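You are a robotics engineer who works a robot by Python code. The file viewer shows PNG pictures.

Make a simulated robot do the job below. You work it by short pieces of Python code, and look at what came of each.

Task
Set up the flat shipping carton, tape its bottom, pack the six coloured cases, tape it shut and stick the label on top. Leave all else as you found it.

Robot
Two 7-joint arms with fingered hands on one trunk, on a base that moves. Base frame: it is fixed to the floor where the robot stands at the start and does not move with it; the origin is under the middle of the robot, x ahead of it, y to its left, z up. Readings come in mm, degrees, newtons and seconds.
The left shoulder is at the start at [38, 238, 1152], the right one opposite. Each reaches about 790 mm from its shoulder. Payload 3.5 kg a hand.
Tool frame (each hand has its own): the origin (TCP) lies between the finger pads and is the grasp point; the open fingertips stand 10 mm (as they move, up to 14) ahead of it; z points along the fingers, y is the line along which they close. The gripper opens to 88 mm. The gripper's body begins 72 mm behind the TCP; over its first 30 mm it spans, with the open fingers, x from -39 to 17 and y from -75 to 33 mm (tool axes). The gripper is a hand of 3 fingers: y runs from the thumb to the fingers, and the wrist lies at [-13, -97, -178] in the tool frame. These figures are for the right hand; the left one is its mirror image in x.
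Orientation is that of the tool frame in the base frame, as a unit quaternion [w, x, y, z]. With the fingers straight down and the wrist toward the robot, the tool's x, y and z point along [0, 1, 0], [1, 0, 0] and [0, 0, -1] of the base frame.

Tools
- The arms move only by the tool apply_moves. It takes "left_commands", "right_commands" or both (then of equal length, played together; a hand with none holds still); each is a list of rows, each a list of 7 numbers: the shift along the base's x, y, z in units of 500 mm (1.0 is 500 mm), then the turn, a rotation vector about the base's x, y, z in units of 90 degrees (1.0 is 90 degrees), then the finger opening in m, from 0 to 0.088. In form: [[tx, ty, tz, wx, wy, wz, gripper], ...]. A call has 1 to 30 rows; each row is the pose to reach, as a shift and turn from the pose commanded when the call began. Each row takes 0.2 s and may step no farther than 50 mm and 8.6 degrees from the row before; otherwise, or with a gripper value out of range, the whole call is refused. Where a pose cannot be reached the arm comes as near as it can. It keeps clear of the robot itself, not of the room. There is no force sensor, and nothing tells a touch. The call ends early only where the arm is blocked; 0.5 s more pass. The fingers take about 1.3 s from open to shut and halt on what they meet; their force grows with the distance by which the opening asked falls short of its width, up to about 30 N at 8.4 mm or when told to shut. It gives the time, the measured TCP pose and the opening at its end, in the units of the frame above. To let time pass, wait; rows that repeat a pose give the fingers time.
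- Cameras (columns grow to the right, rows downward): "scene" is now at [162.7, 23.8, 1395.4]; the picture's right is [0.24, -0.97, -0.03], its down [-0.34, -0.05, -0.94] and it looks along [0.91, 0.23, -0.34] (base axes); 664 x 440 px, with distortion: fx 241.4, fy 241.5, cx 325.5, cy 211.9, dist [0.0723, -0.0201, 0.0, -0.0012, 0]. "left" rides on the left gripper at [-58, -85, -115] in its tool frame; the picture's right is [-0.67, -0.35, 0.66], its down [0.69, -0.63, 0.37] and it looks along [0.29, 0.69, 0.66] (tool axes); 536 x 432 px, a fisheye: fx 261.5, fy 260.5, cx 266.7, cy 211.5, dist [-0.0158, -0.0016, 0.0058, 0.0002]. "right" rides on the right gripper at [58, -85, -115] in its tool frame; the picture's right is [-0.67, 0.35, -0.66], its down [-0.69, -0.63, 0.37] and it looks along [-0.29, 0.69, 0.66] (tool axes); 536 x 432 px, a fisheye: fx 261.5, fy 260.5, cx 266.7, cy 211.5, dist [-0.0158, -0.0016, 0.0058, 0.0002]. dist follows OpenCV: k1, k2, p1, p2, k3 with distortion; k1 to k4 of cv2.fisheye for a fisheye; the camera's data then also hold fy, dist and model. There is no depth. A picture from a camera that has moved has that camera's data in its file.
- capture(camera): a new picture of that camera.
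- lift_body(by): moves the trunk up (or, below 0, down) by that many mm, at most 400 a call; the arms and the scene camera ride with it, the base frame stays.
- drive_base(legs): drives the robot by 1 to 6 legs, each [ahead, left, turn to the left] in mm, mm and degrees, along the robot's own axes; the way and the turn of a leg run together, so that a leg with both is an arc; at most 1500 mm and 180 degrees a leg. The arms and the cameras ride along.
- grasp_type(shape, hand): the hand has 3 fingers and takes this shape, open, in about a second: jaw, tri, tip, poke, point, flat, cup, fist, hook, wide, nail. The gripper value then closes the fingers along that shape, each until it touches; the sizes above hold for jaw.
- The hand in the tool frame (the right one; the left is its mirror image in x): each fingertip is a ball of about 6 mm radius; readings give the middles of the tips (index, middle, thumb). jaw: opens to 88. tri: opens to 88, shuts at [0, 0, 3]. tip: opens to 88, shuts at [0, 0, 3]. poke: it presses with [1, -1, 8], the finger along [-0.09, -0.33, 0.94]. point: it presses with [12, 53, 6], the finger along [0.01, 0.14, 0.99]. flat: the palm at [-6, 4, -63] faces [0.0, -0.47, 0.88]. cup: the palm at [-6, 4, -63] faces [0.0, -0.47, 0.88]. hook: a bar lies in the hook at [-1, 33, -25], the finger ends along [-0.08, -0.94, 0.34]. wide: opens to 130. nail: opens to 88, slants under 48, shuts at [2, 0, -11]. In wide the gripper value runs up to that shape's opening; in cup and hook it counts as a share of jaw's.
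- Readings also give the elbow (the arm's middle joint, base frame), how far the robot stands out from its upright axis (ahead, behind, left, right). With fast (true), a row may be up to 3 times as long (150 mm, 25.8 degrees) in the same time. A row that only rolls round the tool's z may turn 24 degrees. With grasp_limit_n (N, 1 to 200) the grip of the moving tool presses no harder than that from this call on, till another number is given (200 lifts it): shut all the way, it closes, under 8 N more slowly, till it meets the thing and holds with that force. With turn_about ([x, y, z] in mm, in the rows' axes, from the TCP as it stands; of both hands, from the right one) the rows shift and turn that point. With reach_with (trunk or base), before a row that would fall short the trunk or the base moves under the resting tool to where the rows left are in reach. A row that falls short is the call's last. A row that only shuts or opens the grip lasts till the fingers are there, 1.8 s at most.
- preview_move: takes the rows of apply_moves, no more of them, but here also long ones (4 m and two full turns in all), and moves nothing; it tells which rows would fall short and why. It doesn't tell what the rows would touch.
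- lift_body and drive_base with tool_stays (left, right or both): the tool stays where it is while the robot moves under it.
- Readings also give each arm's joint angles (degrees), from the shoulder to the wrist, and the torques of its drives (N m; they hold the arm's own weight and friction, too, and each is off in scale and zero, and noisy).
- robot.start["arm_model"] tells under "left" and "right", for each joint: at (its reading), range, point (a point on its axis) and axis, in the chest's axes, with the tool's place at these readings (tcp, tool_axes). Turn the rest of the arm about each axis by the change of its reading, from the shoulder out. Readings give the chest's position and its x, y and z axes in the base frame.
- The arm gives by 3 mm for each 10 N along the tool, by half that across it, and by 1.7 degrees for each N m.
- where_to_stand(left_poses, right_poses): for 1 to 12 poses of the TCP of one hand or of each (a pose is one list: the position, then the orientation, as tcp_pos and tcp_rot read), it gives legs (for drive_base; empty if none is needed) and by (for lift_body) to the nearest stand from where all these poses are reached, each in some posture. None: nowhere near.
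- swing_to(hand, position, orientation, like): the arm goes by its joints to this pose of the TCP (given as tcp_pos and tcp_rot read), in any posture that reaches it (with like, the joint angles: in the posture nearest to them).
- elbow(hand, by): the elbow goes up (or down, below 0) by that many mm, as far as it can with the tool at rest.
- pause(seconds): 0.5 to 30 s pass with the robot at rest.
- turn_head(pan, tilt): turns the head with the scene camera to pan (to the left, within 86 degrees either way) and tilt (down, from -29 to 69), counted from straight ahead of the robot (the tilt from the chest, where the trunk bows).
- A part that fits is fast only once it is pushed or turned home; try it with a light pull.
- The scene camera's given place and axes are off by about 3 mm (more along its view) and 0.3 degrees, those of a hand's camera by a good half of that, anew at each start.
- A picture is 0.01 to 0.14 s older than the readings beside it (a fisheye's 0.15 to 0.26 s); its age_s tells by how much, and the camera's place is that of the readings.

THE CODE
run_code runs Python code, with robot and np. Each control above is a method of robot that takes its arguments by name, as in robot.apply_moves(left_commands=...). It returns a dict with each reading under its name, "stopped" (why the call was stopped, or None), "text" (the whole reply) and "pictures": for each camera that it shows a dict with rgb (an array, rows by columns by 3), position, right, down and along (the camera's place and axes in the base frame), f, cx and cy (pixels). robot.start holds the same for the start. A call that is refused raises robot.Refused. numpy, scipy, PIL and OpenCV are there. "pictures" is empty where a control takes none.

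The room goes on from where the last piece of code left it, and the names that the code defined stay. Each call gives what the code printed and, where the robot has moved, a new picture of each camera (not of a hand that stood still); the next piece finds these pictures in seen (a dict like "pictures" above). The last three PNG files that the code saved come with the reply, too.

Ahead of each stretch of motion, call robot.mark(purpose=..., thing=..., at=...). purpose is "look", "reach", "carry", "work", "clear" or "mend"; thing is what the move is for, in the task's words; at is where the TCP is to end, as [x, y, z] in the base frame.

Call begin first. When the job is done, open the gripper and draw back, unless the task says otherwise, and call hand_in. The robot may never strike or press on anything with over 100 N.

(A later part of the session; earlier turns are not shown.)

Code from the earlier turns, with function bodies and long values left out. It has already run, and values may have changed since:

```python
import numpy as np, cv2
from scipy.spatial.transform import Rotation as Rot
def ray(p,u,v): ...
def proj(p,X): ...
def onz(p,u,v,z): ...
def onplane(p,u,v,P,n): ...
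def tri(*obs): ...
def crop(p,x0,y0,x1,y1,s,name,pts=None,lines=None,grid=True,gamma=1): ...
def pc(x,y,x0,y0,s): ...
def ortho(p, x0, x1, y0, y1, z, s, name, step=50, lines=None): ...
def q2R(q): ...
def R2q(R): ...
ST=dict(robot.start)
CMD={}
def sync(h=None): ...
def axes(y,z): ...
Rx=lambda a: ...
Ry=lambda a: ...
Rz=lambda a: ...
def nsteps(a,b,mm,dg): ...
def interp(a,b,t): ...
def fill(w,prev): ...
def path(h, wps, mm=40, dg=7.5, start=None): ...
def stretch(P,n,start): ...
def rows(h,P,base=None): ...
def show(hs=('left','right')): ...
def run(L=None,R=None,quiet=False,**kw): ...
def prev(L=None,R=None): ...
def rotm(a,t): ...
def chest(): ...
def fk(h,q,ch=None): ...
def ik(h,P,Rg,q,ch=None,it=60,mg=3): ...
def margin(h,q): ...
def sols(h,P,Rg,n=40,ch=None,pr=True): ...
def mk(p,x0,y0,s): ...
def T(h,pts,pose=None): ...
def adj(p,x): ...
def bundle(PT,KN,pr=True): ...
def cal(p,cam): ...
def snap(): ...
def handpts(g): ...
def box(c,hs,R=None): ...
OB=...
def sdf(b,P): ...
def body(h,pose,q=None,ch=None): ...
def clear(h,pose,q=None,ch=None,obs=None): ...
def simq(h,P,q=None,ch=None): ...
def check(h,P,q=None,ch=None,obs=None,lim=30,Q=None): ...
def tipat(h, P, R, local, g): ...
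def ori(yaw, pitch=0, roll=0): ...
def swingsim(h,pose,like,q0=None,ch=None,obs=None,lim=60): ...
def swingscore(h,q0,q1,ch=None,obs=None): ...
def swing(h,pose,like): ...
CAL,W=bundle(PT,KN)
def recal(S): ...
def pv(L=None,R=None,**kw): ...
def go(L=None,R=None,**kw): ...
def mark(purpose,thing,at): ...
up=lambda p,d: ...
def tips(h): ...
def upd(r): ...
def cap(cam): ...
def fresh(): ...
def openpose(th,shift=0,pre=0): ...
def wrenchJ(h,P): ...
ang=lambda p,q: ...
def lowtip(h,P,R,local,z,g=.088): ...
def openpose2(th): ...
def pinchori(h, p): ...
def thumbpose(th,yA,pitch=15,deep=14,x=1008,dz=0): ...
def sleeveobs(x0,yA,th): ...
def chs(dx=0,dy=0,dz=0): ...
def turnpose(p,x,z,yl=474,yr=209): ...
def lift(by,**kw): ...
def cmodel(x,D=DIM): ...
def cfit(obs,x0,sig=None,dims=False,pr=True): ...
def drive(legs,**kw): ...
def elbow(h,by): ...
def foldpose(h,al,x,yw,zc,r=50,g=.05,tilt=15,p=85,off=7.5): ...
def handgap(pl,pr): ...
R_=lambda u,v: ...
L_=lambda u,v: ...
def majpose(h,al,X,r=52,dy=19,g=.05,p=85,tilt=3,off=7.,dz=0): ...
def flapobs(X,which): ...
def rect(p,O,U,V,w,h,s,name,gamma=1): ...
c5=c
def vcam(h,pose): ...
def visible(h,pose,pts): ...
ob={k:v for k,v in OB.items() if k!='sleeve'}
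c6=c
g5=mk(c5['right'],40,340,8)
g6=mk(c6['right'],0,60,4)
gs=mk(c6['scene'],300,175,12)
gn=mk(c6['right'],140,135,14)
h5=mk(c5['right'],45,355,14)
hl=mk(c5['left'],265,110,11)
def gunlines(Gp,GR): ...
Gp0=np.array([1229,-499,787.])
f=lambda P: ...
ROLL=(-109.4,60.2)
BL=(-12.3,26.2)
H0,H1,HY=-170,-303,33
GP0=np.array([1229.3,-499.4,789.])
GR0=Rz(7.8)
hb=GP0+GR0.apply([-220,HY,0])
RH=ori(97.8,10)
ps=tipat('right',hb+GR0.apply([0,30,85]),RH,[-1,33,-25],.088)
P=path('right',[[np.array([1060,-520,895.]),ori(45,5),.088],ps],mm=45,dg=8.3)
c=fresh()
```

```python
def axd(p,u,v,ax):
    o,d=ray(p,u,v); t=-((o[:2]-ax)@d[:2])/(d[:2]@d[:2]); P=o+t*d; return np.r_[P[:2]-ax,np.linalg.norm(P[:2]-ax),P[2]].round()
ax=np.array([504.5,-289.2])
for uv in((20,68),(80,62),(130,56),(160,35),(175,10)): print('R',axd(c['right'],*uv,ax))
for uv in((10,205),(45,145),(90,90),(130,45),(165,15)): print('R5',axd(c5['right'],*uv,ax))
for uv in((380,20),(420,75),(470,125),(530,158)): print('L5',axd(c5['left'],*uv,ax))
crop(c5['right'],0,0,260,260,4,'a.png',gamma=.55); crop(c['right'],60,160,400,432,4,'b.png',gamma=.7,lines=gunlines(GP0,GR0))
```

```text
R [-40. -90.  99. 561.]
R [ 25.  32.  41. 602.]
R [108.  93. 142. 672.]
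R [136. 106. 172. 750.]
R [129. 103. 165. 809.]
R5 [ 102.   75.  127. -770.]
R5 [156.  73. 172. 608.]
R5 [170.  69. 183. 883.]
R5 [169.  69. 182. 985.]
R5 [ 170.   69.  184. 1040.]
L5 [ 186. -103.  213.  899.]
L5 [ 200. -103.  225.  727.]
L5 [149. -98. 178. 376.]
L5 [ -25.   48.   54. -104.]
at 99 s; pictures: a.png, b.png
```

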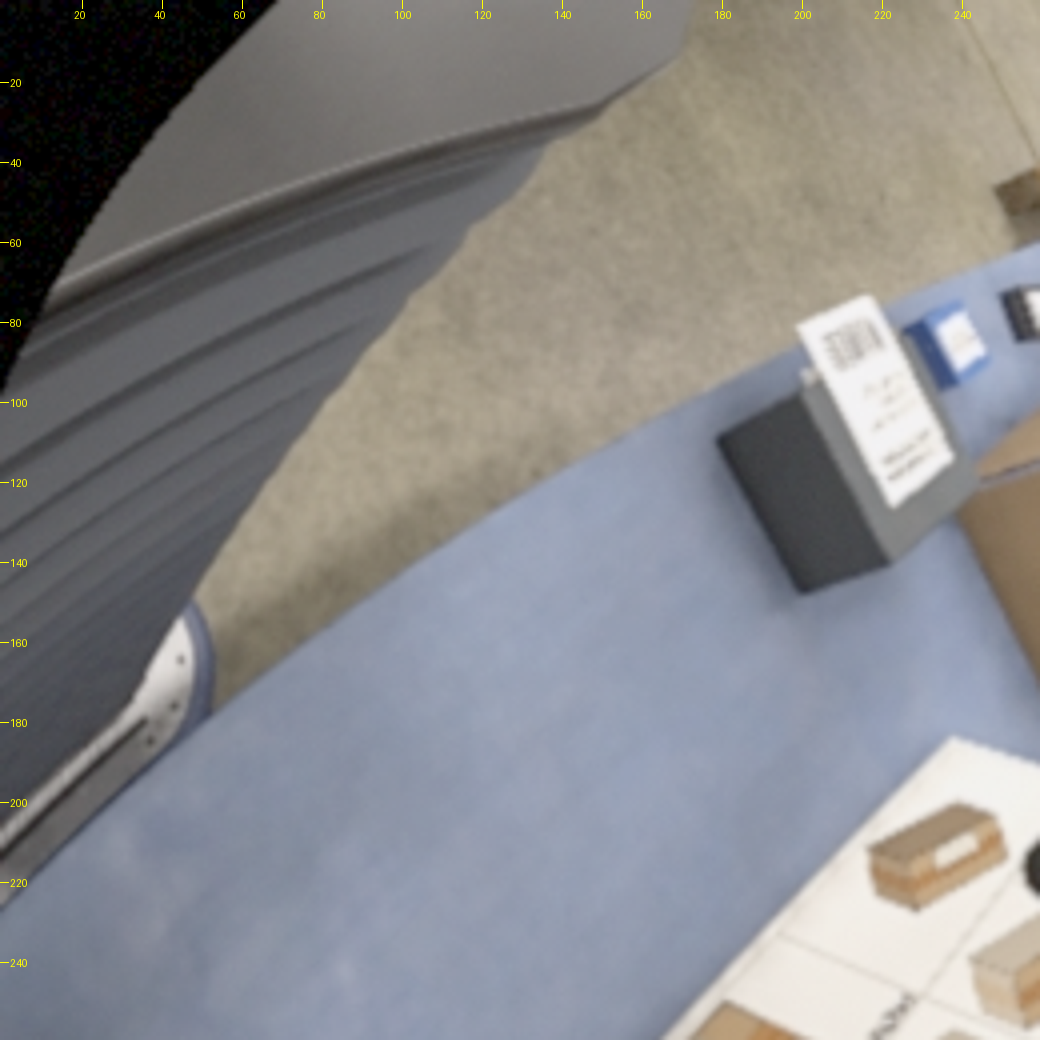

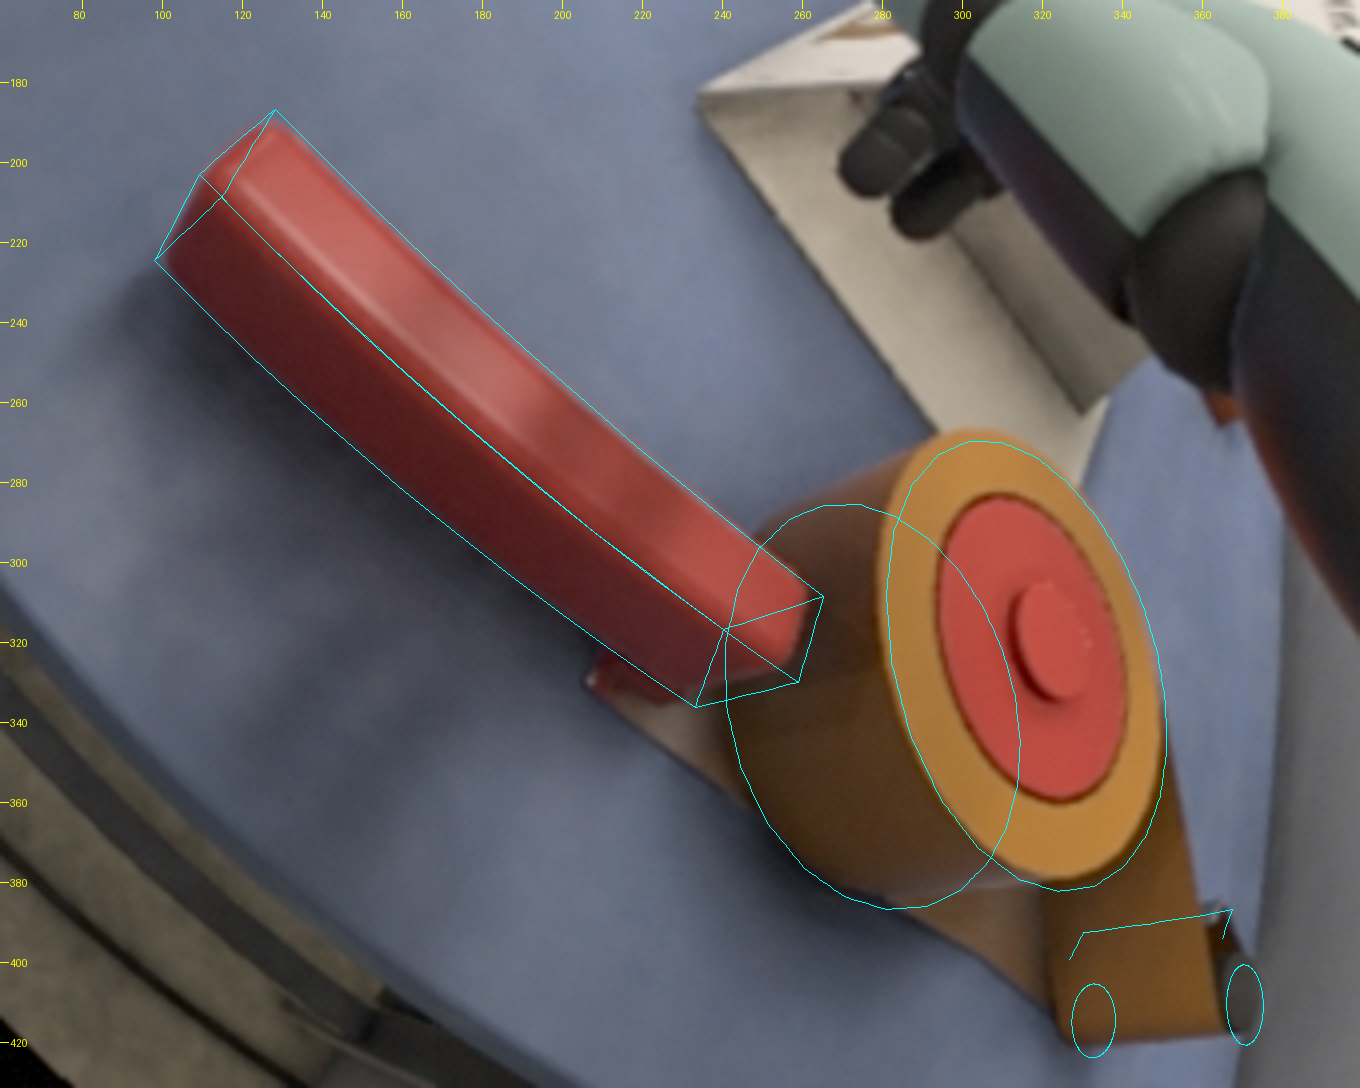

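```python
import inspect
PP=fresh()
crop(PP['scene'],0,0,664,440,2,'s.png',grid=False)
crop(PP['right'],0,0,536,432,2,'r.png',grid=False)
crop(PP['left'],0,0,536,432,2,'l.png',grid=False)
show()
```

```text
left pos [ 977.7 -108.  1094.5] err [0.4 1.2 0. ] [-0.1  0.1  0.2] w 48.6 q [ 55.7  67.2 -45.4 106.5 120.3 -71.9 -31.4] elbow [ 731.6  182.8 1237.9]
right pos [1007.  -493.4  844. ] err [1.4 1.5 0.4] [ 0.1  0.  -0.1] w 39.9 q [ 47.6  30.7 -40.5  40.3 131.  -92.7 -74.3] elbow [ 764.3 -635.1 1106.2]
base [504.5, -289.1, -0.8] chest [489.8, -289.3, 1267.5] t 99.2
at 99 s; pictures: s.png, r.png, l.png
```

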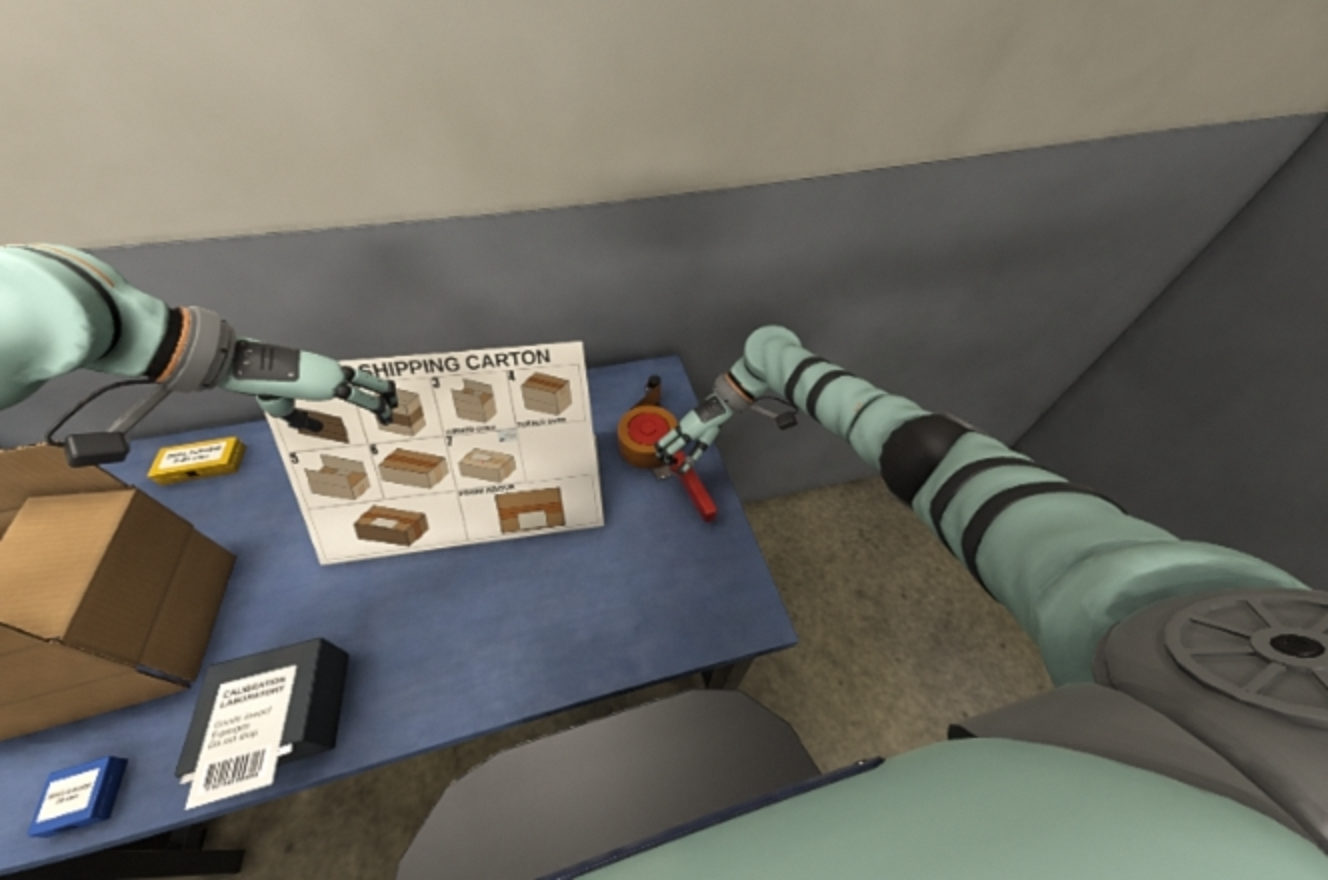

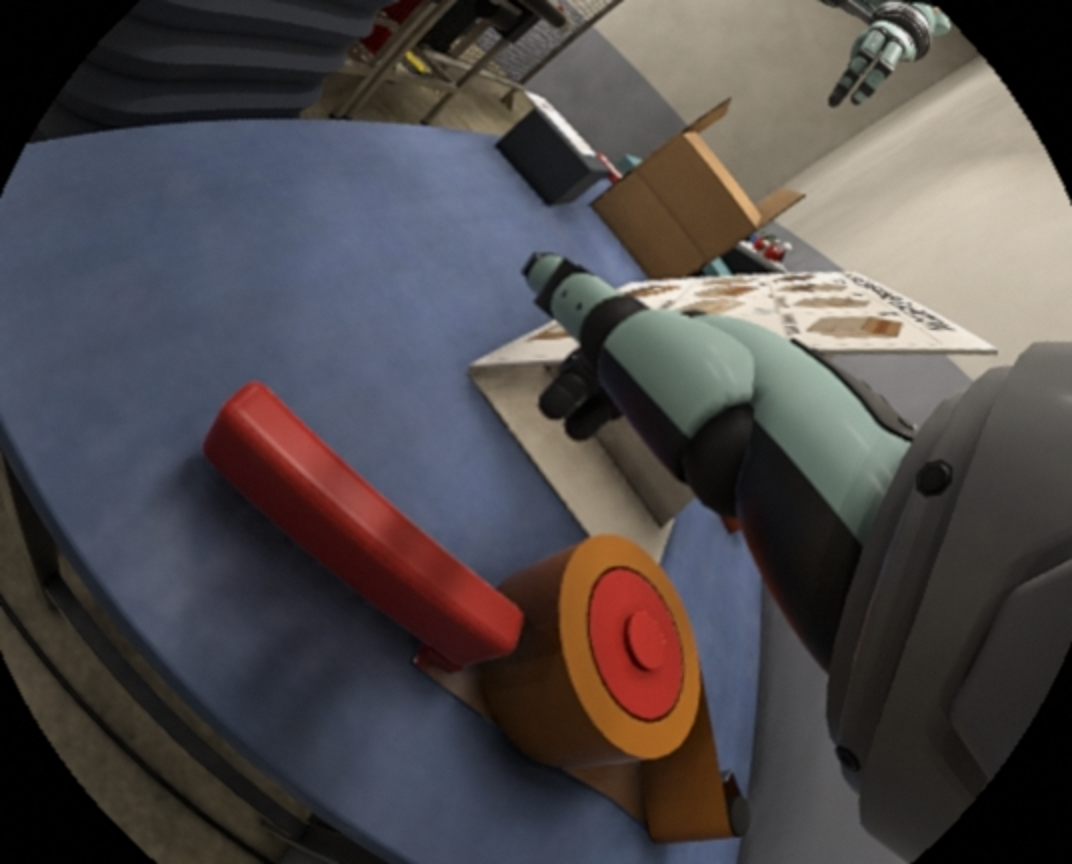

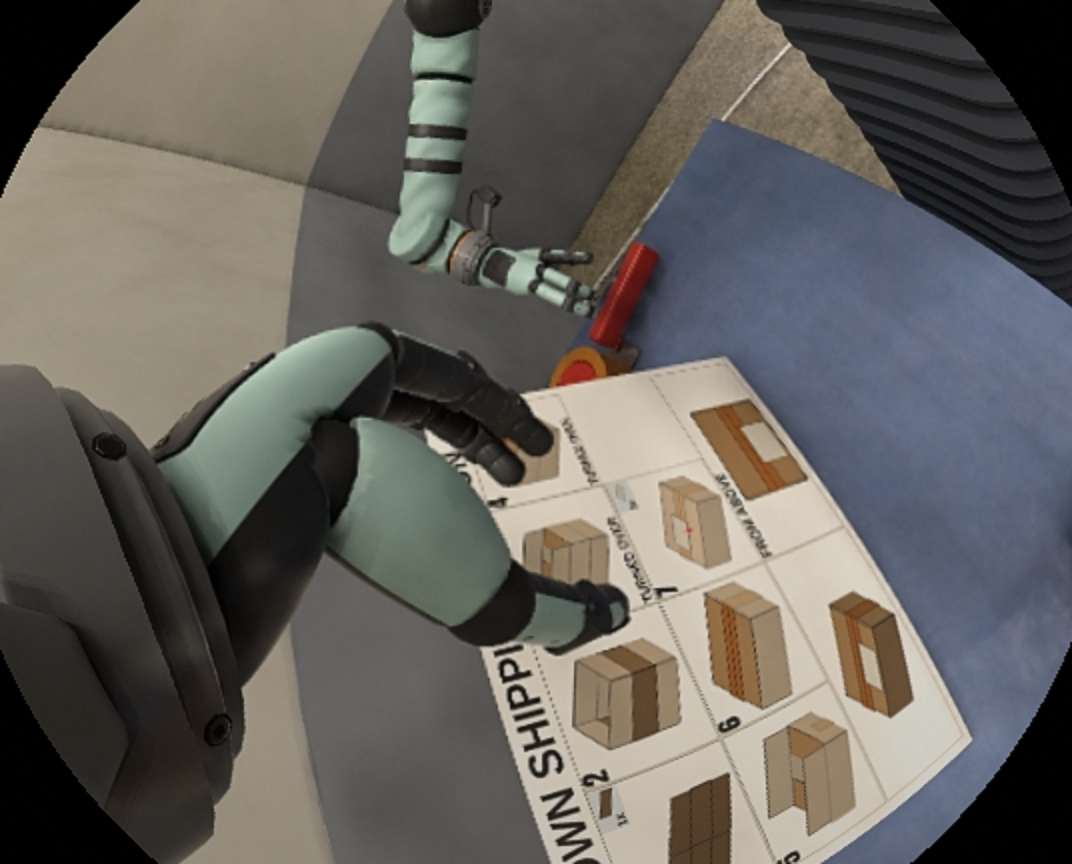

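```python
def gunR(gam,t=(-1,0,0)):
    t=np.array(t,float); u=np.array([0,0,1.]); g=np.radians(gam)
    x=-(np.cos(g)*u+np.sin(g)*t); y=-np.cos(g)*t+np.sin(g)*u
    return Rot.from_matrix(np.stack([x,y,np.cross(x,y)],1))
def gripT(phi,zg=9):
    f=np.radians(phi); return np.array([ROLL[0],ROLL[1],zg]),axes([np.cos(f),np.sin(f),0],[0,0,-1])
def hand_of(Gp,GR,G,g=.1): return [np.array(Gp,float)+GR.apply(G[0]),GR*G[1],g]
def chb(x,y,hd,z):
    t,R=chest(); b=ST['robot x, y, heading']; R0=Rz(-b[2]).as_matrix(); loc=R0@(t-[b[0],b[1],0]); Rn=Rz(hd).as_matrix()
    p=Rn@loc+[x,y,0]; p[2]=z; return p,Rn@R0@R
print(fk('right',ST['right_joint angles'])[2].round(), chest())
cx,cy,top=970,305,956
for phi in(-29,-10,0):
    G=gripT(phi)
    for nm,Gp,gam,ch in(('start',[cx+144,cy,top-52],0,chb(595,260,0,1200)),('edge',[cx+135,cy,top+10],10,chb(595,260,0,1200)),('mid',[cx,cy,top+12],20,chb(595,260,0,1200)),('mid2',[cx,cy,top+12],20,chb(425,260,0,1200)),('end',[cx-144,cy,top-52],48,chb(425,260,0,1200))):
        p=hand_of(Gp,gunR(gam),G); print(phi,nm,'tcp',p[0].round(),'wrist',T('right',np.array([[-13,-97,-178.]]),p).round())
        S=sols('right',p[0],p[1],n=14,ch=ch,pr=False)
        S=sorted(S,key=lambda q:-margin('right',q))[:3]
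        for q in S: print('    ',np.round(q),'m',round(margin('right',q)),'elb',fk('right',q,ch)[2][3].round())
```

```text
[[ 525. -464. 1267.]
 [ 539. -530. 1272.]
 [ 601. -568. 1220.]
 [ 766. -636. 1104.]
 [ 851. -647. 1061.]
 [1035. -618. 1003.]
 [1029. -578.  966.]] (array([ 489.8, -289.3, 1267.5]), array([[ 1.,  0.,  0.],
       [-0.,  1., -0.],
       [-0., -0.,  1.]]))
-29 start tcp [1174.  296. 1013.] wrist [[1210.  118. 1105.]]
     [  83.   12.  -79.   12.  -63.  106. -101.] m 10 elb [ 931.   69. 1159.]
     [  83.    0.   82.   12.   32. -123.  151.] m 10 elb [ 931.   73. 1158.]
     [  81.    1.   55.   11.   59. -122.  154.] m 9 elb [ 931.   72. 1158.]
-29 edge tcp [1145.  296. 1084.] wrist [[1165.  118. 1180.]]
     [ 72.  29. -47.  60. -91.  91. -71.] m 52 elb [ 925.  -37. 1142.]
     [  64.   15.  -17.   59. -131.  114.  -78.] m 33 elb [ 914.   10. 1091.]
     [ 110.  -16.  133.   60.   -5. -138.  134.] m 7 elb [ 893.  187. 1240.]
-29 mid tcp [ 989.  296. 1091.] wrist [[ 991.  118. 1189.]]
     [  49.   34.  -33.  113. -115.   87.  -42.] m 31 elb [ 865. -101. 1053.]
     [ 105.   56. -107.  114.  -23.   26.  -71.] m 30 elb [ 887. -116. 1319.]
     [ 131.   39. -142.  113. -112.  -40.   64.] m 5 elb [ 870.  -12. 1415.]
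-29 mid2 tcp [ 989.  296. 1091.] wrist [[ 991.  118. 1189.]]
     [ 81.  35. -68.  62. -67.  73. -76.] m 58 elb [ 760.  -52. 1193.]
     [  69.   25.  -36.   61. -107.   93.  -75.] m 48 elb [ 752.  -26. 1123.]
     [ 66.  22. -29.  61. 125. -99. 163.] m 9 elb [ 749.  -15. 1110.]
-29 end tcp [ 785.  296. 1022.] wrist [[ 741.  118. 1109.]]
     [  33.   35.  -39.  127. -140.   73.  -50.] m 17 elb [ 629. -121.  995.]
     [ 104.   50. -121.  128.  -23.  -20.  -76.] m 16 elb [ 734.  -93. 1304.]
     [ 103.   50. -119.  128.  150.   19.   91.] m 14 elb [ 733.  -96. 1301.]
-10 start tcp [1174.  296. 1013.] wrist [[1178.  118. 1111.]]
     [ 76.  28. -70.  49. -67.  75. -87.] m 47 elb [ 930.  -22. 1152.]
     [ 64.  17. -30.  48. 122. -95. 149.] m 23 elb [ 914.    6. 1092.]
     [  97.   25. -124.   48.   -1.   68. -111.] m 23 elb [ 940.   16. 1235.]
-10 edge tcp [1145.  296. 1084.] wrist [[1132.  118. 1181.]]
     [ 107.   38. -118.   74.   -3.   48. -106.] m 29 elb [ 922.  -34. 1306.]
     [ 113.   34. -131.   73. -139.  -51.   89.] m 16 elb [ 920.   -8. 1327.]
     [ 118.  -18.  142.   73.  -19. -120.  101.] m 5 elb [ 874.  210. 1265.]
-10 mid tcp [ 989.  296. 1091.] wrist [[ 960.  118. 1185.]]
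     [  46.   35.  -33.  120. -128.   83.  -47.] m 24 elb [ 853. -106. 1041.]
     [  57.   47.  -48.  121. -114.   62.  -36.] m 23 elb [ 869. -144. 1110.]
     [ 110.   56. -113.  121.  -26.    5.  -71.] m 23 elb [ 881. -111. 1339.]
-10 mid2 tcp [ 989.  296. 1091.] wrist [[ 960.  118. 1185.]]
     [ 65.  30. -39.  74. 116. -77. 148.] m 24 elb [ 742.  -54. 1111.]
     [ 112.   36. -128.   74. -142.  -43.   79.] m 19 elb [ 749.  -15. 1326.]
     [ 119.   28. -143.   74. -117.  -51.   68.] m 4 elb [ 743.   24. 1348.]
-10 end tcp [ 785.  296. 1022.] wrist [[ 715.  118. 1090.]]
     [ 15.  15. -26. 130.  68. -86. 146.] m 14 elb [548. -40. 919.]
     [  66.   55.  -83.  132.   26.  -36. -155.] m 12 elb [ 700. -162. 1153.]
     [  52.   52.  -68.  132. -160.   42.  -17.] m 4 elb [ 674. -166. 1095.]
0 start tcp [1174.  296. 1013.] wrist [[1161.  118. 1110.]]
     [  64.   24.  -42.   57. -102.   80.  -85.] m 47 elb [ 912.  -25. 1096.]
     [ 61.  19. -32.  57. 116. -86. 143.] m 29 elb [ 907.  -11. 1079.]
     [  57.    4.   -1.   56.   95. -108.  149.] m 23 elb [ 890.   48. 1047.]
0 edge tcp [1145.  296. 1084.] wrist [[1116.  118. 1177.]]
     [  53.    6.   -4.   78. -156.  112.  -94.] m 8 elb [ 882.   35. 1034.]
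     [  58.  -16.   28.   78.   82. -139.  158.] m 7 elb [ 862.  135. 1044.]
0 mid tcp [ 989.  296. 1091.] wrist [[ 944.  118. 1178.]]
     [  51.   44.  -43.  124. -127.   66.  -41.] m 20 elb [ 858. -138. 1079.]
     [ 128.   45. -136.  124.  103.   23.  152.] m 11 elb [ 871.  -43. 1404.]
     [ 112.   55. -116.  125.  161.    6.   94.] m 3 elb [ 881. -106. 1346.]
0 mid2 tcp [ 989.  296. 1091.] wrist [[ 944.  118. 1178.]]
     [ 101.   43. -108.   80.  -14.   29. -107.] m 39 elb [ 750.  -63. 1288.]
     [ 65.  34. -44.  79. 111. -65. 141.] m 31 elb [ 738.  -73. 1117.]
     [ 90.  45. -89.  80. 149. -35. 113.] m 15 elb [ 750.  -84. 1241.]
0 end tcp [ 785.  296. 1022.] wrist [[ 704.  118. 1077.]]
     [  95.   49. -118.  132.  -15.  -48. -102.] m 12 elb [ 740. -101. 1259.]
     [  56.   53.  -75.  132.   21.  -41. -164.] m 8 elb [ 681. -167. 1110.]
     [ 115.   33. -139.  131.  124.   65.   78.] m 8 elb [ 748.   -5. 1334.]
at 99 s; pictures: none, as the robot has not moved
```

```python
print(GP0,GR0.as_euler('xyz',degrees=True)); print({k:(v[0].round(),v[1].round()) for k,v in OB.items()})
G=gripT(-10); pg=hand_of(GP0,GR0,G,.088); print(pg[0])
sols('right',pg[0],pg[1],n=30)
pre=up(pg,55)
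P=path('right',[pre,pg]); obs={k:v for k,v in OB.items() if k not in('gun','sleeve')}
check('right',P,obs=obs,lim=60)
print(pv(R=P))
PP=fresh()
crop(PP['right'],80,170,400,432,4,'r.png',lines=gunlines(GP0,GR0))
```

```text
[1229.3 -499.4  789. ] [0.  0.  7.8]
{'table': (array([1068.,    0.,  740.]), array([305., 598.,  20.])), 'green': (array([1110., 1215.,  795.]), array([280., 600.,  20.])), 'pegs': (array([920., 770., 860.]), array([ 45., 122.,  38.])), 'greenbits': (array([1080.,  720.,  825.]), array([90., 90., 12.])), 'disp': (array([815.,  82., 797.]), array([72., 60., 42.])), 'card': (array([1071., -142.,  896.]), array([  3., 150., 210.])), 'red': (array([842., 552., 770.]), array([52., 18., 12.])), 'black': (array([830., 442., 773.]), array([30., 38., 14.])), 'blue': (array([803., 276., 775.]), array([28., 28., 16.])), 'yellow': (array([1270.,  286.,  776.]), array([28., 55., 16.])), 'wall': (array([1450.,    0., 1000.]), array([  50., 2000., 1000.])), 'sleeve': (array([1062.,  331.,  854.]), array([141., 131.,  94.])), 'gun': (array([1080., -490.,  790.]), array([150.,  65.,  32.])), 'cardfoot': (array([1095., -150.,  763.]), array([ 97., 212.,   3.]))}
[1112.7 -454.6  798. ]
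[ 43.  -9.  27.  44. 146.  50. 169.] m 3 elbow [ 739. -469. 1054.]
[ 43.  11. -26.  44.  23. -52.  46.] m 34 elbow [ 753. -546. 1060.]
[ 53.  21. -64.  45.  43. -46.  66.] m 43 elbow [ 784. -578. 1101.]
[  54.   22.  -67.   45. -160.   45. -135.] m 4 elbow [ 786. -579. 1105.]
[  70.   22. -111.   45.   61.  -30.   88.] m 36 elbow [ 820. -562. 1162.]
[ 80. -12. 144.  44. -64. -16. -50.] m 3 elbow [ 804. -424. 1166.]
[ 80. -12. 144.  44. 108.  16. 122.] m 3 elbow [ 804. -424. 1166.]
[  80.   14. -144.   44.   72.  -17.  104.] m 3 elbow [ 832. -520. 1189.]
[  80.   14. -144.   44. -117.   17.  -85.] m 3 elbow [ 832. -520. 1189.]
right n 17 ik err 0.076 @ 16 margin 3 qend [ 62.   4. -69.   5.  67. -29.  35.]
  clear: {'table': (28, 'mid', 16), 'card': (-22, 'cam', 13)}
right hand would fall short: row 14 (row 14: the arm is stretched; short by 6.0 mm and 3.0 degrees; another posture of the arm reaches the last pose; with reach_with the robot looks for a place from which the rows are in reach)
right fingertips at the last pose, as now bent (base frame): [[1143.0, -447.0, 811.0], [1146.0, -463.0, 805.0], [1156.0, -413.0, 833.0]]
at 99 s; pictures: scene, r.png
```

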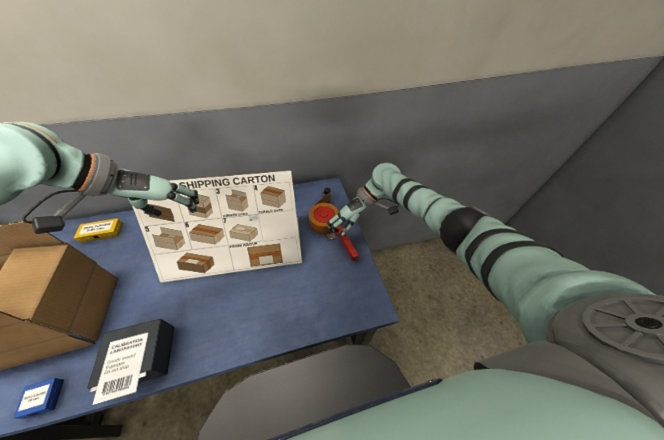

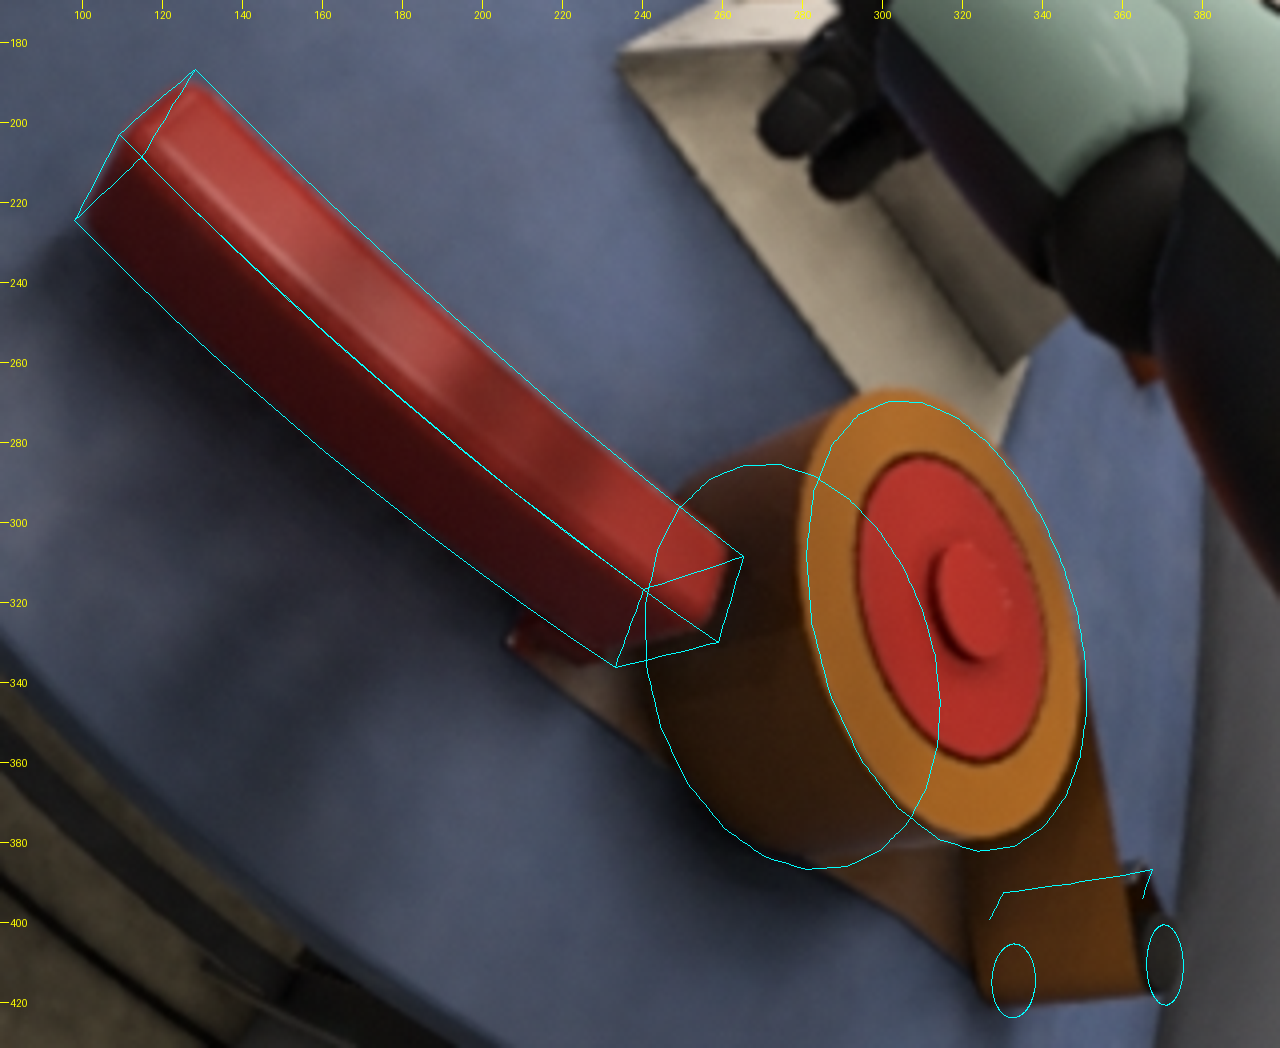

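```python
p=PP['right']
pts=[(349,315),(358,365),(366,412)]
for u,v in pts: print(GR0.inv().apply(onz(p,u,v,813)-GP0).round(1)) if False else None
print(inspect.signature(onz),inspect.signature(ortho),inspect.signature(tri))
G=gripT(52); pg=hand_of(GP0,GR0,G,.088); pre=up(pg,48)
P=path('right',[pre,pg])
for dz in(-60,-100,-140):
    check('right',P,ch=chs(0,0,dz),obs=obs,lim=60)
```

```text
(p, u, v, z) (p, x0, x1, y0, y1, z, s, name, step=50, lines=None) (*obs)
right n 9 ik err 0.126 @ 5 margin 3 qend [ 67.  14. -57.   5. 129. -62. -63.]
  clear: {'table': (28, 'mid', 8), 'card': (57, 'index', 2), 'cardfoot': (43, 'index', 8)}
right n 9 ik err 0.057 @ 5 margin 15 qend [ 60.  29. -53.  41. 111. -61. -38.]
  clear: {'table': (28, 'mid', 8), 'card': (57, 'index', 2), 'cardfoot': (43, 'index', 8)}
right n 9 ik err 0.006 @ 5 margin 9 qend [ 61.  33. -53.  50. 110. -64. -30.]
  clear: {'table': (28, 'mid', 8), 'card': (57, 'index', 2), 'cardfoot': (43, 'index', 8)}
at 99 s; pictures: none, as the robot has not moved
```

```python
p=PP['right']
ortho(p,1020,1280,-560,-370,813,4,'o.png',step=20,lines=gunlines(GP0,GR0))
for u,v in [(349,315),(358,365),(366,412)]: print(GR0.inv().apply(onz(p,u,v,813)-GP0).round(1))
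```

```text
[-62.1  97.9  24. ]
[-37.6  45.1  24. ]
[-12.   -3.7  24. ]
at 99 s; pictures: o.png
```

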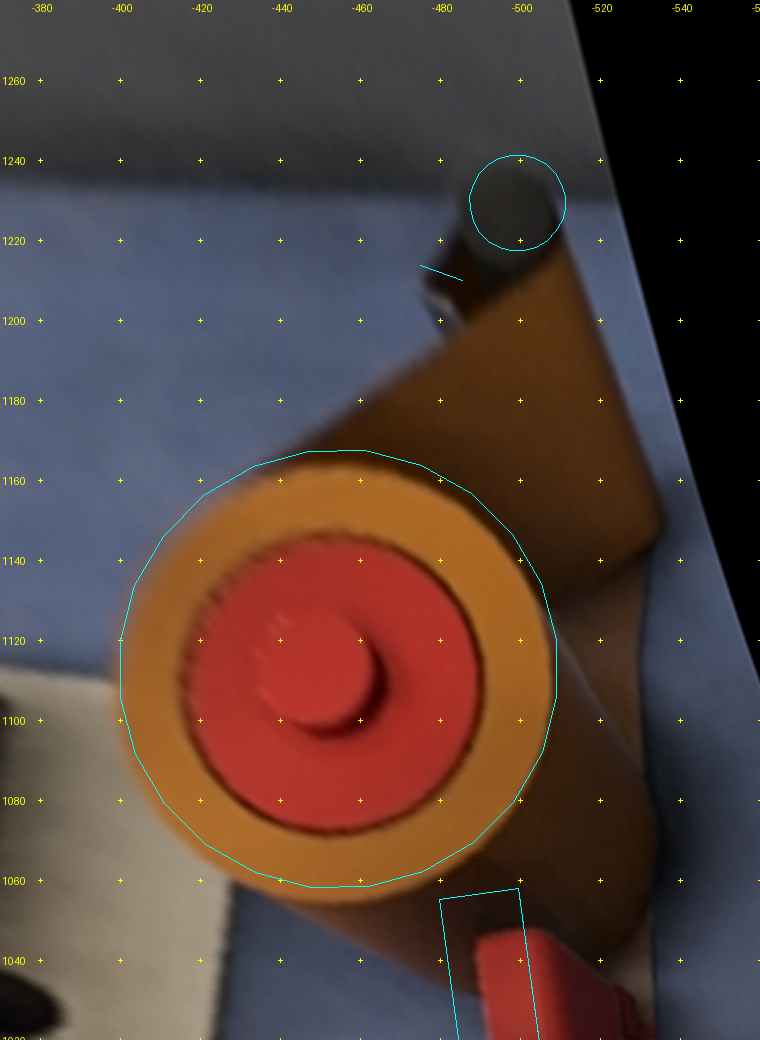

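```python
GP0=GP0+[-2.2,1.1,0]
G=gripT(52); pg=hand_of(GP0,GR0,G,.13); pre=up(pg,32)
mark('reach','tape gun',pg[0])
r=upd(robot.grasp_type(shape='wide',hand='right')); CMD['right'][2]=.13
print(r['text'])
lift(-130,tool_stays='both'); CMD['right'][2]=.13
P=path('right',[up(pg,50),pre])
go(R=P); print(ST['right_fingertips']); print(tips('right'))
```

```text
clock: 100.1
left_tcp_pos: [977.7, -108.0, 1094.5]
left_tcp_rot: [0.001, 0.991, -0.011, 0.136]
left_width: 48.6
left_shape: jaw
left_fingertips: [[-5.1, 32.0, 3.1], [8.3, 30.6, 2.8], [-0.5, -31.1, 2.0]]
left_joint angles: [55.7, 67.2, -45.4, 106.5, 120.3, -71.9, -31.4]
left_joint torques: [10.91, 6.15, 5.5, 0.56, 0.13, 0.28, 0.03]
left_elbow: [731.6, 182.8, 1237.9]
right_tcp_pos: [1007.0, -493.4, 843.9]
right_tcp_rot: [-0.006, -0.067, 0.994, 0.088]
right_width: 108.2
right_shape: wide
right_fingertips: [[4.8, 68.1, -10.6], [-8.9, 69.6, -10.0], [8.2, -67.7, -9.4]]
right_joint angles: [47.6, 30.7, -40.5, 40.3, 131.0, -92.7, -74.3]
right_joint torques: [17.01, 4.14, 2.78, 2.31, 0.29, 0.18, 0.08]
right_elbow: [764.3, -635.1, 1106.2]
trunk travel left (down, up): [-343.0, 111.0]
robot x, y, heading: [504.5, -289.1, -0.8]
stands out: [589.0, 240.0, 547.0, 413.0]
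chest position: [489.8, -289.3, 1267.5]
chest axes: [[0.9992, -0.0114, -0.0375], [0.0114, 0.9999, -0.0003], [0.0375, -0.0002, 0.9993]]
head pan, tilt: [-15.1, 48.0]
left pos [ 976.9 -107.9 1095.2] err [0. 0. 0.] [0. 0. 0.] w 48.6 q [ 75.6  77.7 -39.5 111.2 137.7 -83.9 -18.3] elbow [ 759.3  190.  1172.6]
right pos [1006.6 -493.2  844.4] err [0. 0. 0.] [0. 0. 0.] w 129.7 q [ 50.7  52.7 -39.1  80.8 136.9 -90.4 -48.8] elbow [ 767.4 -729.7 1013.7]
base [504.5, -289.0, -0.8] chest [525.5, -290.3, 1136.3] t 102.8
right pos [1140.9 -423.1  829.7] err [-1.6 -1.6 -0.3] [-0.1  0.1  0.3] w 129.7 q [ 67.6  35.9 -49.8  59.1 104.1 -67.  -18.4] elbow [ 842.3 -630.4 1030. ]
base [504.5, -289.1, -0.7] chest [525.4, -290.7, 1136.7] t 104.7
[[5.0, 70.0, -11.6], [-9.4, 70.0, -10.6], [-0.5, -71.4, -13.5]]
[[1171.5 -359.9  841.1]
 [1184.  -367.1  840.1]
 [1105.8 -485.2  843.4]]
at 105 s; pictures: scene, right
```

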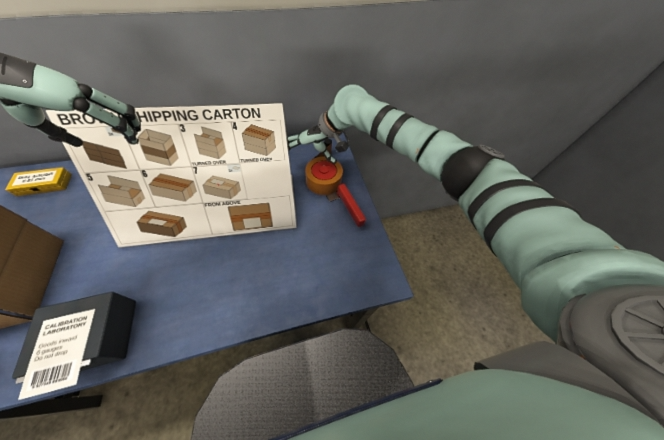

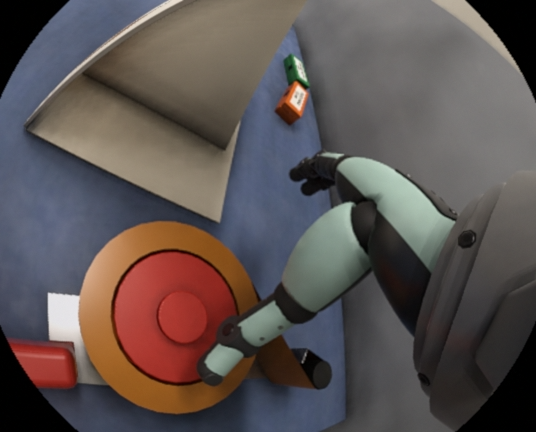

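```python
def upz(p,d): return [np.array(p[0])+[0,0,d],p[1],p[2]]
PP=fresh(); p=PP['right']
ortho(p,1000,1260,-540,-370,813,4,'o.png',step=20,lines=gunlines(GP0,GR0))
ortho(p,1000,1260,-540,-370,764,4,'o2.png',step=20,lines=gunlines(GP0,GR0))
crop(PP['scene'],20,80,400,270,3,'s.png',pts=np.array([[1023,76,768],[1172,57,1026],[970,-341,767]]),lines=gunlines(GP0,GR0))
```

```text
at 105 s; pictures: o.png, o2.png, s.png
```

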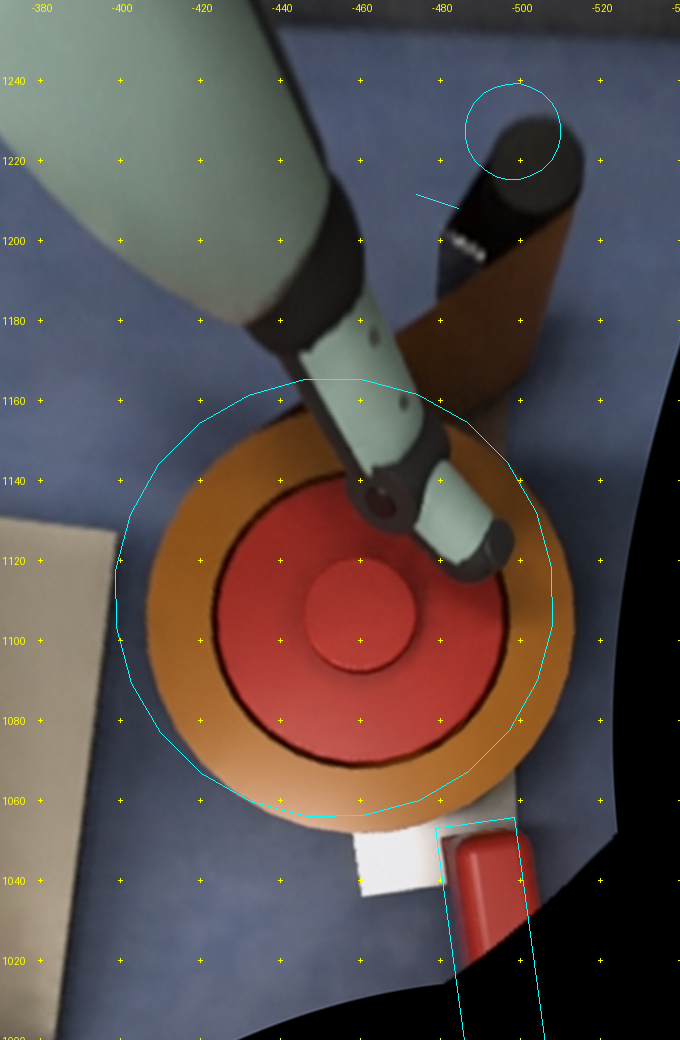

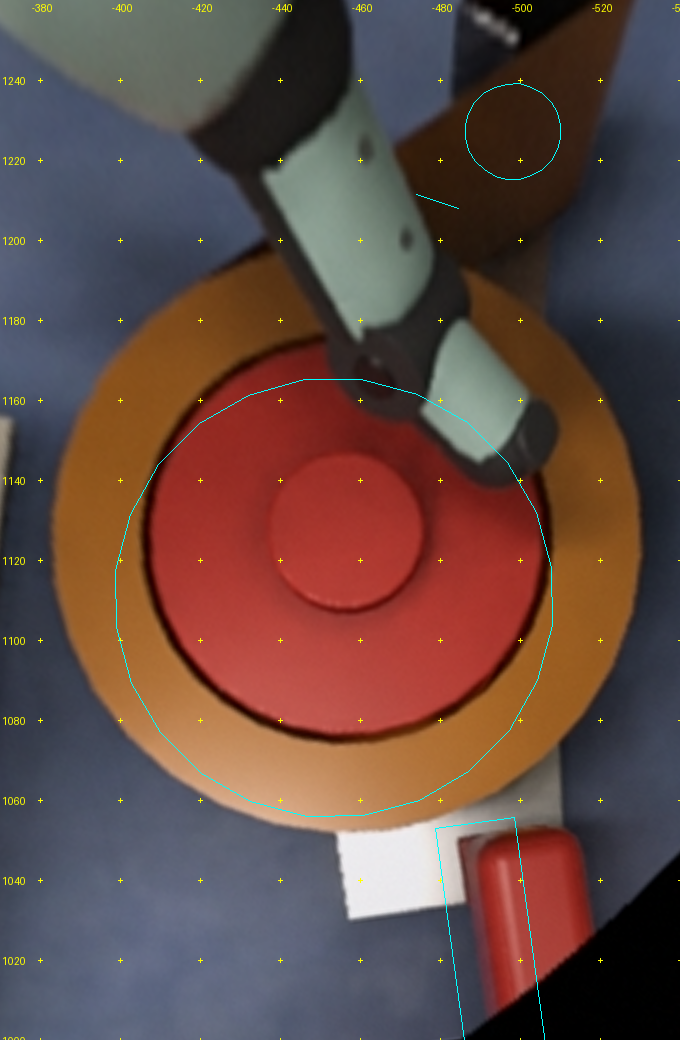

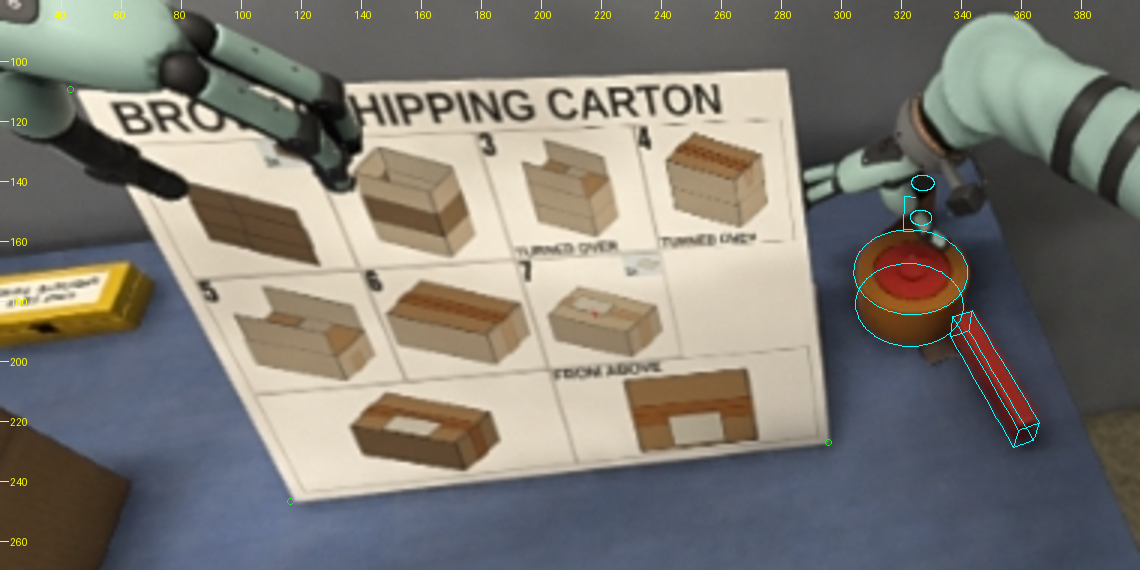

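```python
print(CAL)
c1=np.array([1007.0,-493.4,843.9])+q2R([-0.006,-0.067,0.994,0.088]).apply([58,-85,-115]); c2=np.array(p['position']); print(c1,c2)
def tri2(rays):
    A=np.zeros((3,3)); b=np.zeros(3)
    for c,q in rays:
        d=np.array(q,float)-c; d/=np.linalg.norm(d); M=np.eye(3)-np.outer(d,d); A+=M; b+=M@c
    X=np.linalg.solve(A,b); return X.round(1),[round(float(np.linalg.norm(np.cross(X-c,(np.array(q)-c)/np.linalg.norm(np.array(q)-c)))),1) for c,q in rays]
print('roll',tri2([(c1,[1109.5,-453,813]),(c2,[1105.7,-460.2,813])]))
print('knob',tri2([(c1,[1114,-448.5,813]),(c2,[1106.7,-460,813])]))
print('roller',tri2([(c1,[1226.5,-497,813]),(c2,[1219,-504.3,813])]))
crop(PP['scene'],295,125,375,235,10,'s.png',lines=gunlines(GP0,GR0))
crop(PP['left'],200,100,400,260,6,'l.png',lines=gunlines(GP0,GR0))
```

```text
{'scene': array([ 0.1,  5.4, -2.9, -0. , -0.2,  0.1]), 'left': array([-0.3, -0.2,  0. ,  0. ,  0.1, -0.2]), 'right': array([1. , 2.2, 1.6, 0.1, 0. , 0. ])}
[ 963.5 -604.1  942.2] [1051.1 -469.1  943.4]
roll (array([1102.7, -460.5,  819.3]), [0.3, 0.3])
knob (array([1102.3, -460.7,  823.1]), [0.1, 0.1])
roller (array([1211.2, -502.8,  819.8]), [0.7, 0.7])
at 105 s; pictures: s.png, l.png
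```

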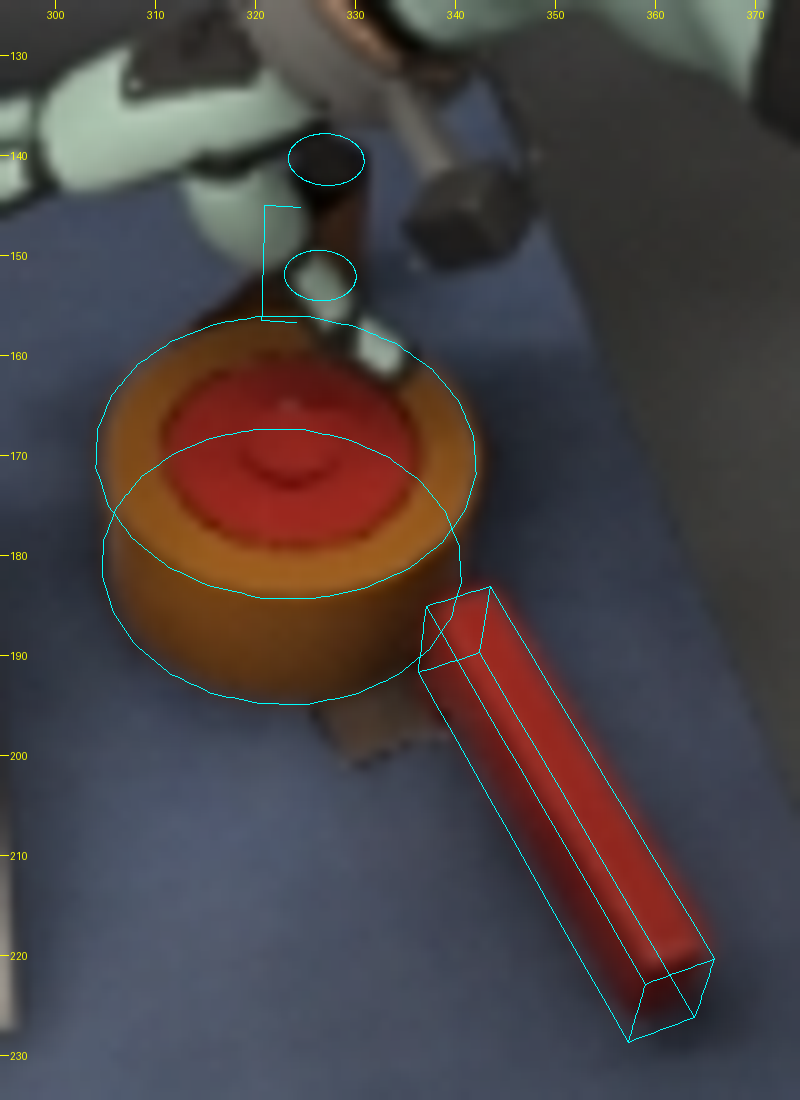

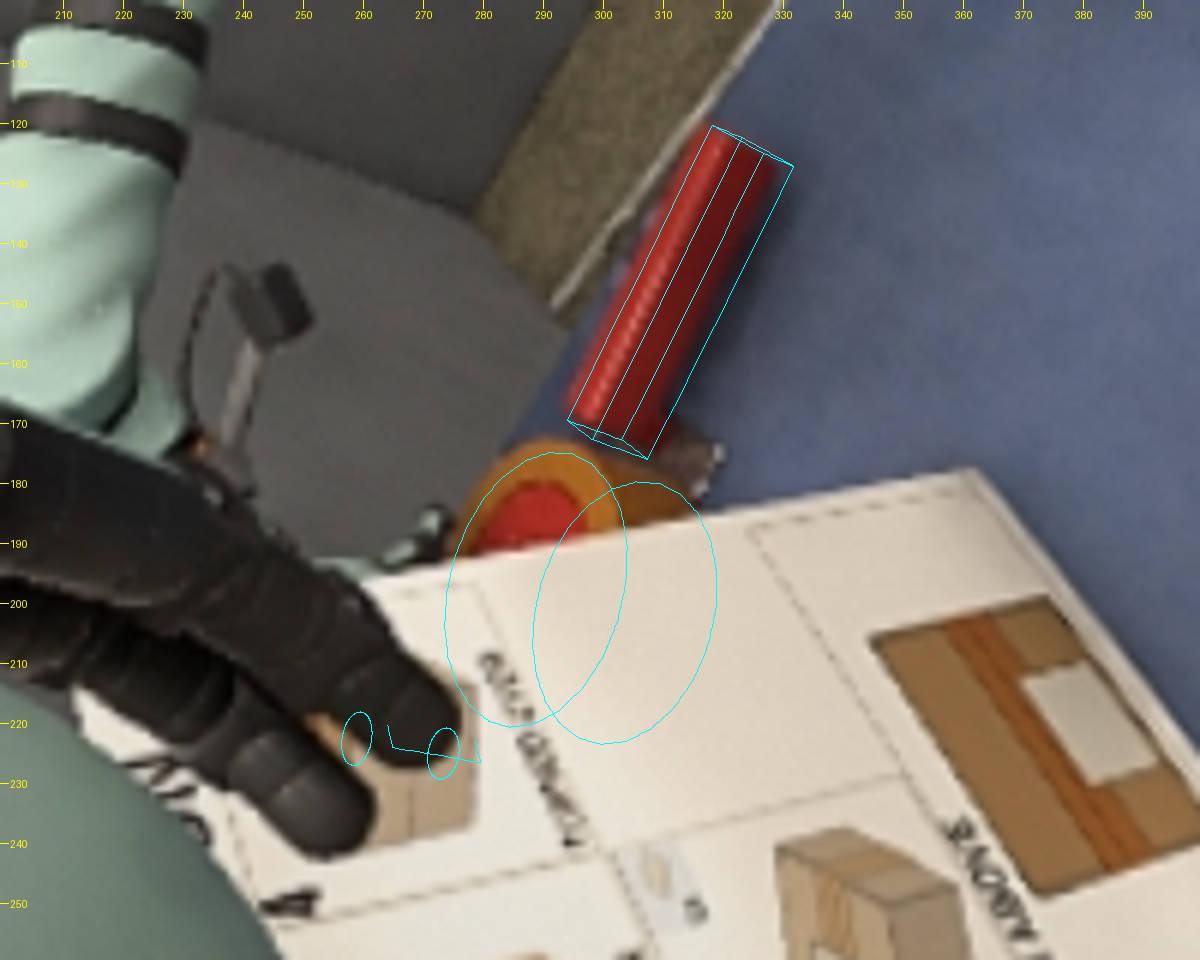

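```python
Rg=ori(60); c=np.array([1104.,-459.5])
pg=[np.array([*c,799.]),Rg,.126]
mark('reach','tape gun',pg[0])
P=path('right',[upz(pg,24)],mm=25)
go(R=P); print(ST['right_fingertips'])
PP=fresh(); p=PP['right']
ortho(p,1000,1260,-540,-370,817,4,'o.png',step=20)
crop(p,0,0,536,432,2,'r.png',grid=False)
```

```text
right pos [1104.  -459.5  822.7] err [ 0.   0.  -0.3] [-0.1  0.   0.1] w 125.5 q [ 60.3  45.2 -48.7  73.5 103.3 -65.6 -15.1] elbow [ 807.9 -683.6 1023.4]
base [504.5, -289.0, -0.7] chest [526.0, -290.6, 1136.3] t 105.7
[[4.9, 68.0, -9.7], [-10.3, 68.9, -9.1], [-0.2, -69.0, -10.5]]
at 106 s; pictures: scene, right, o.png, r.png
```

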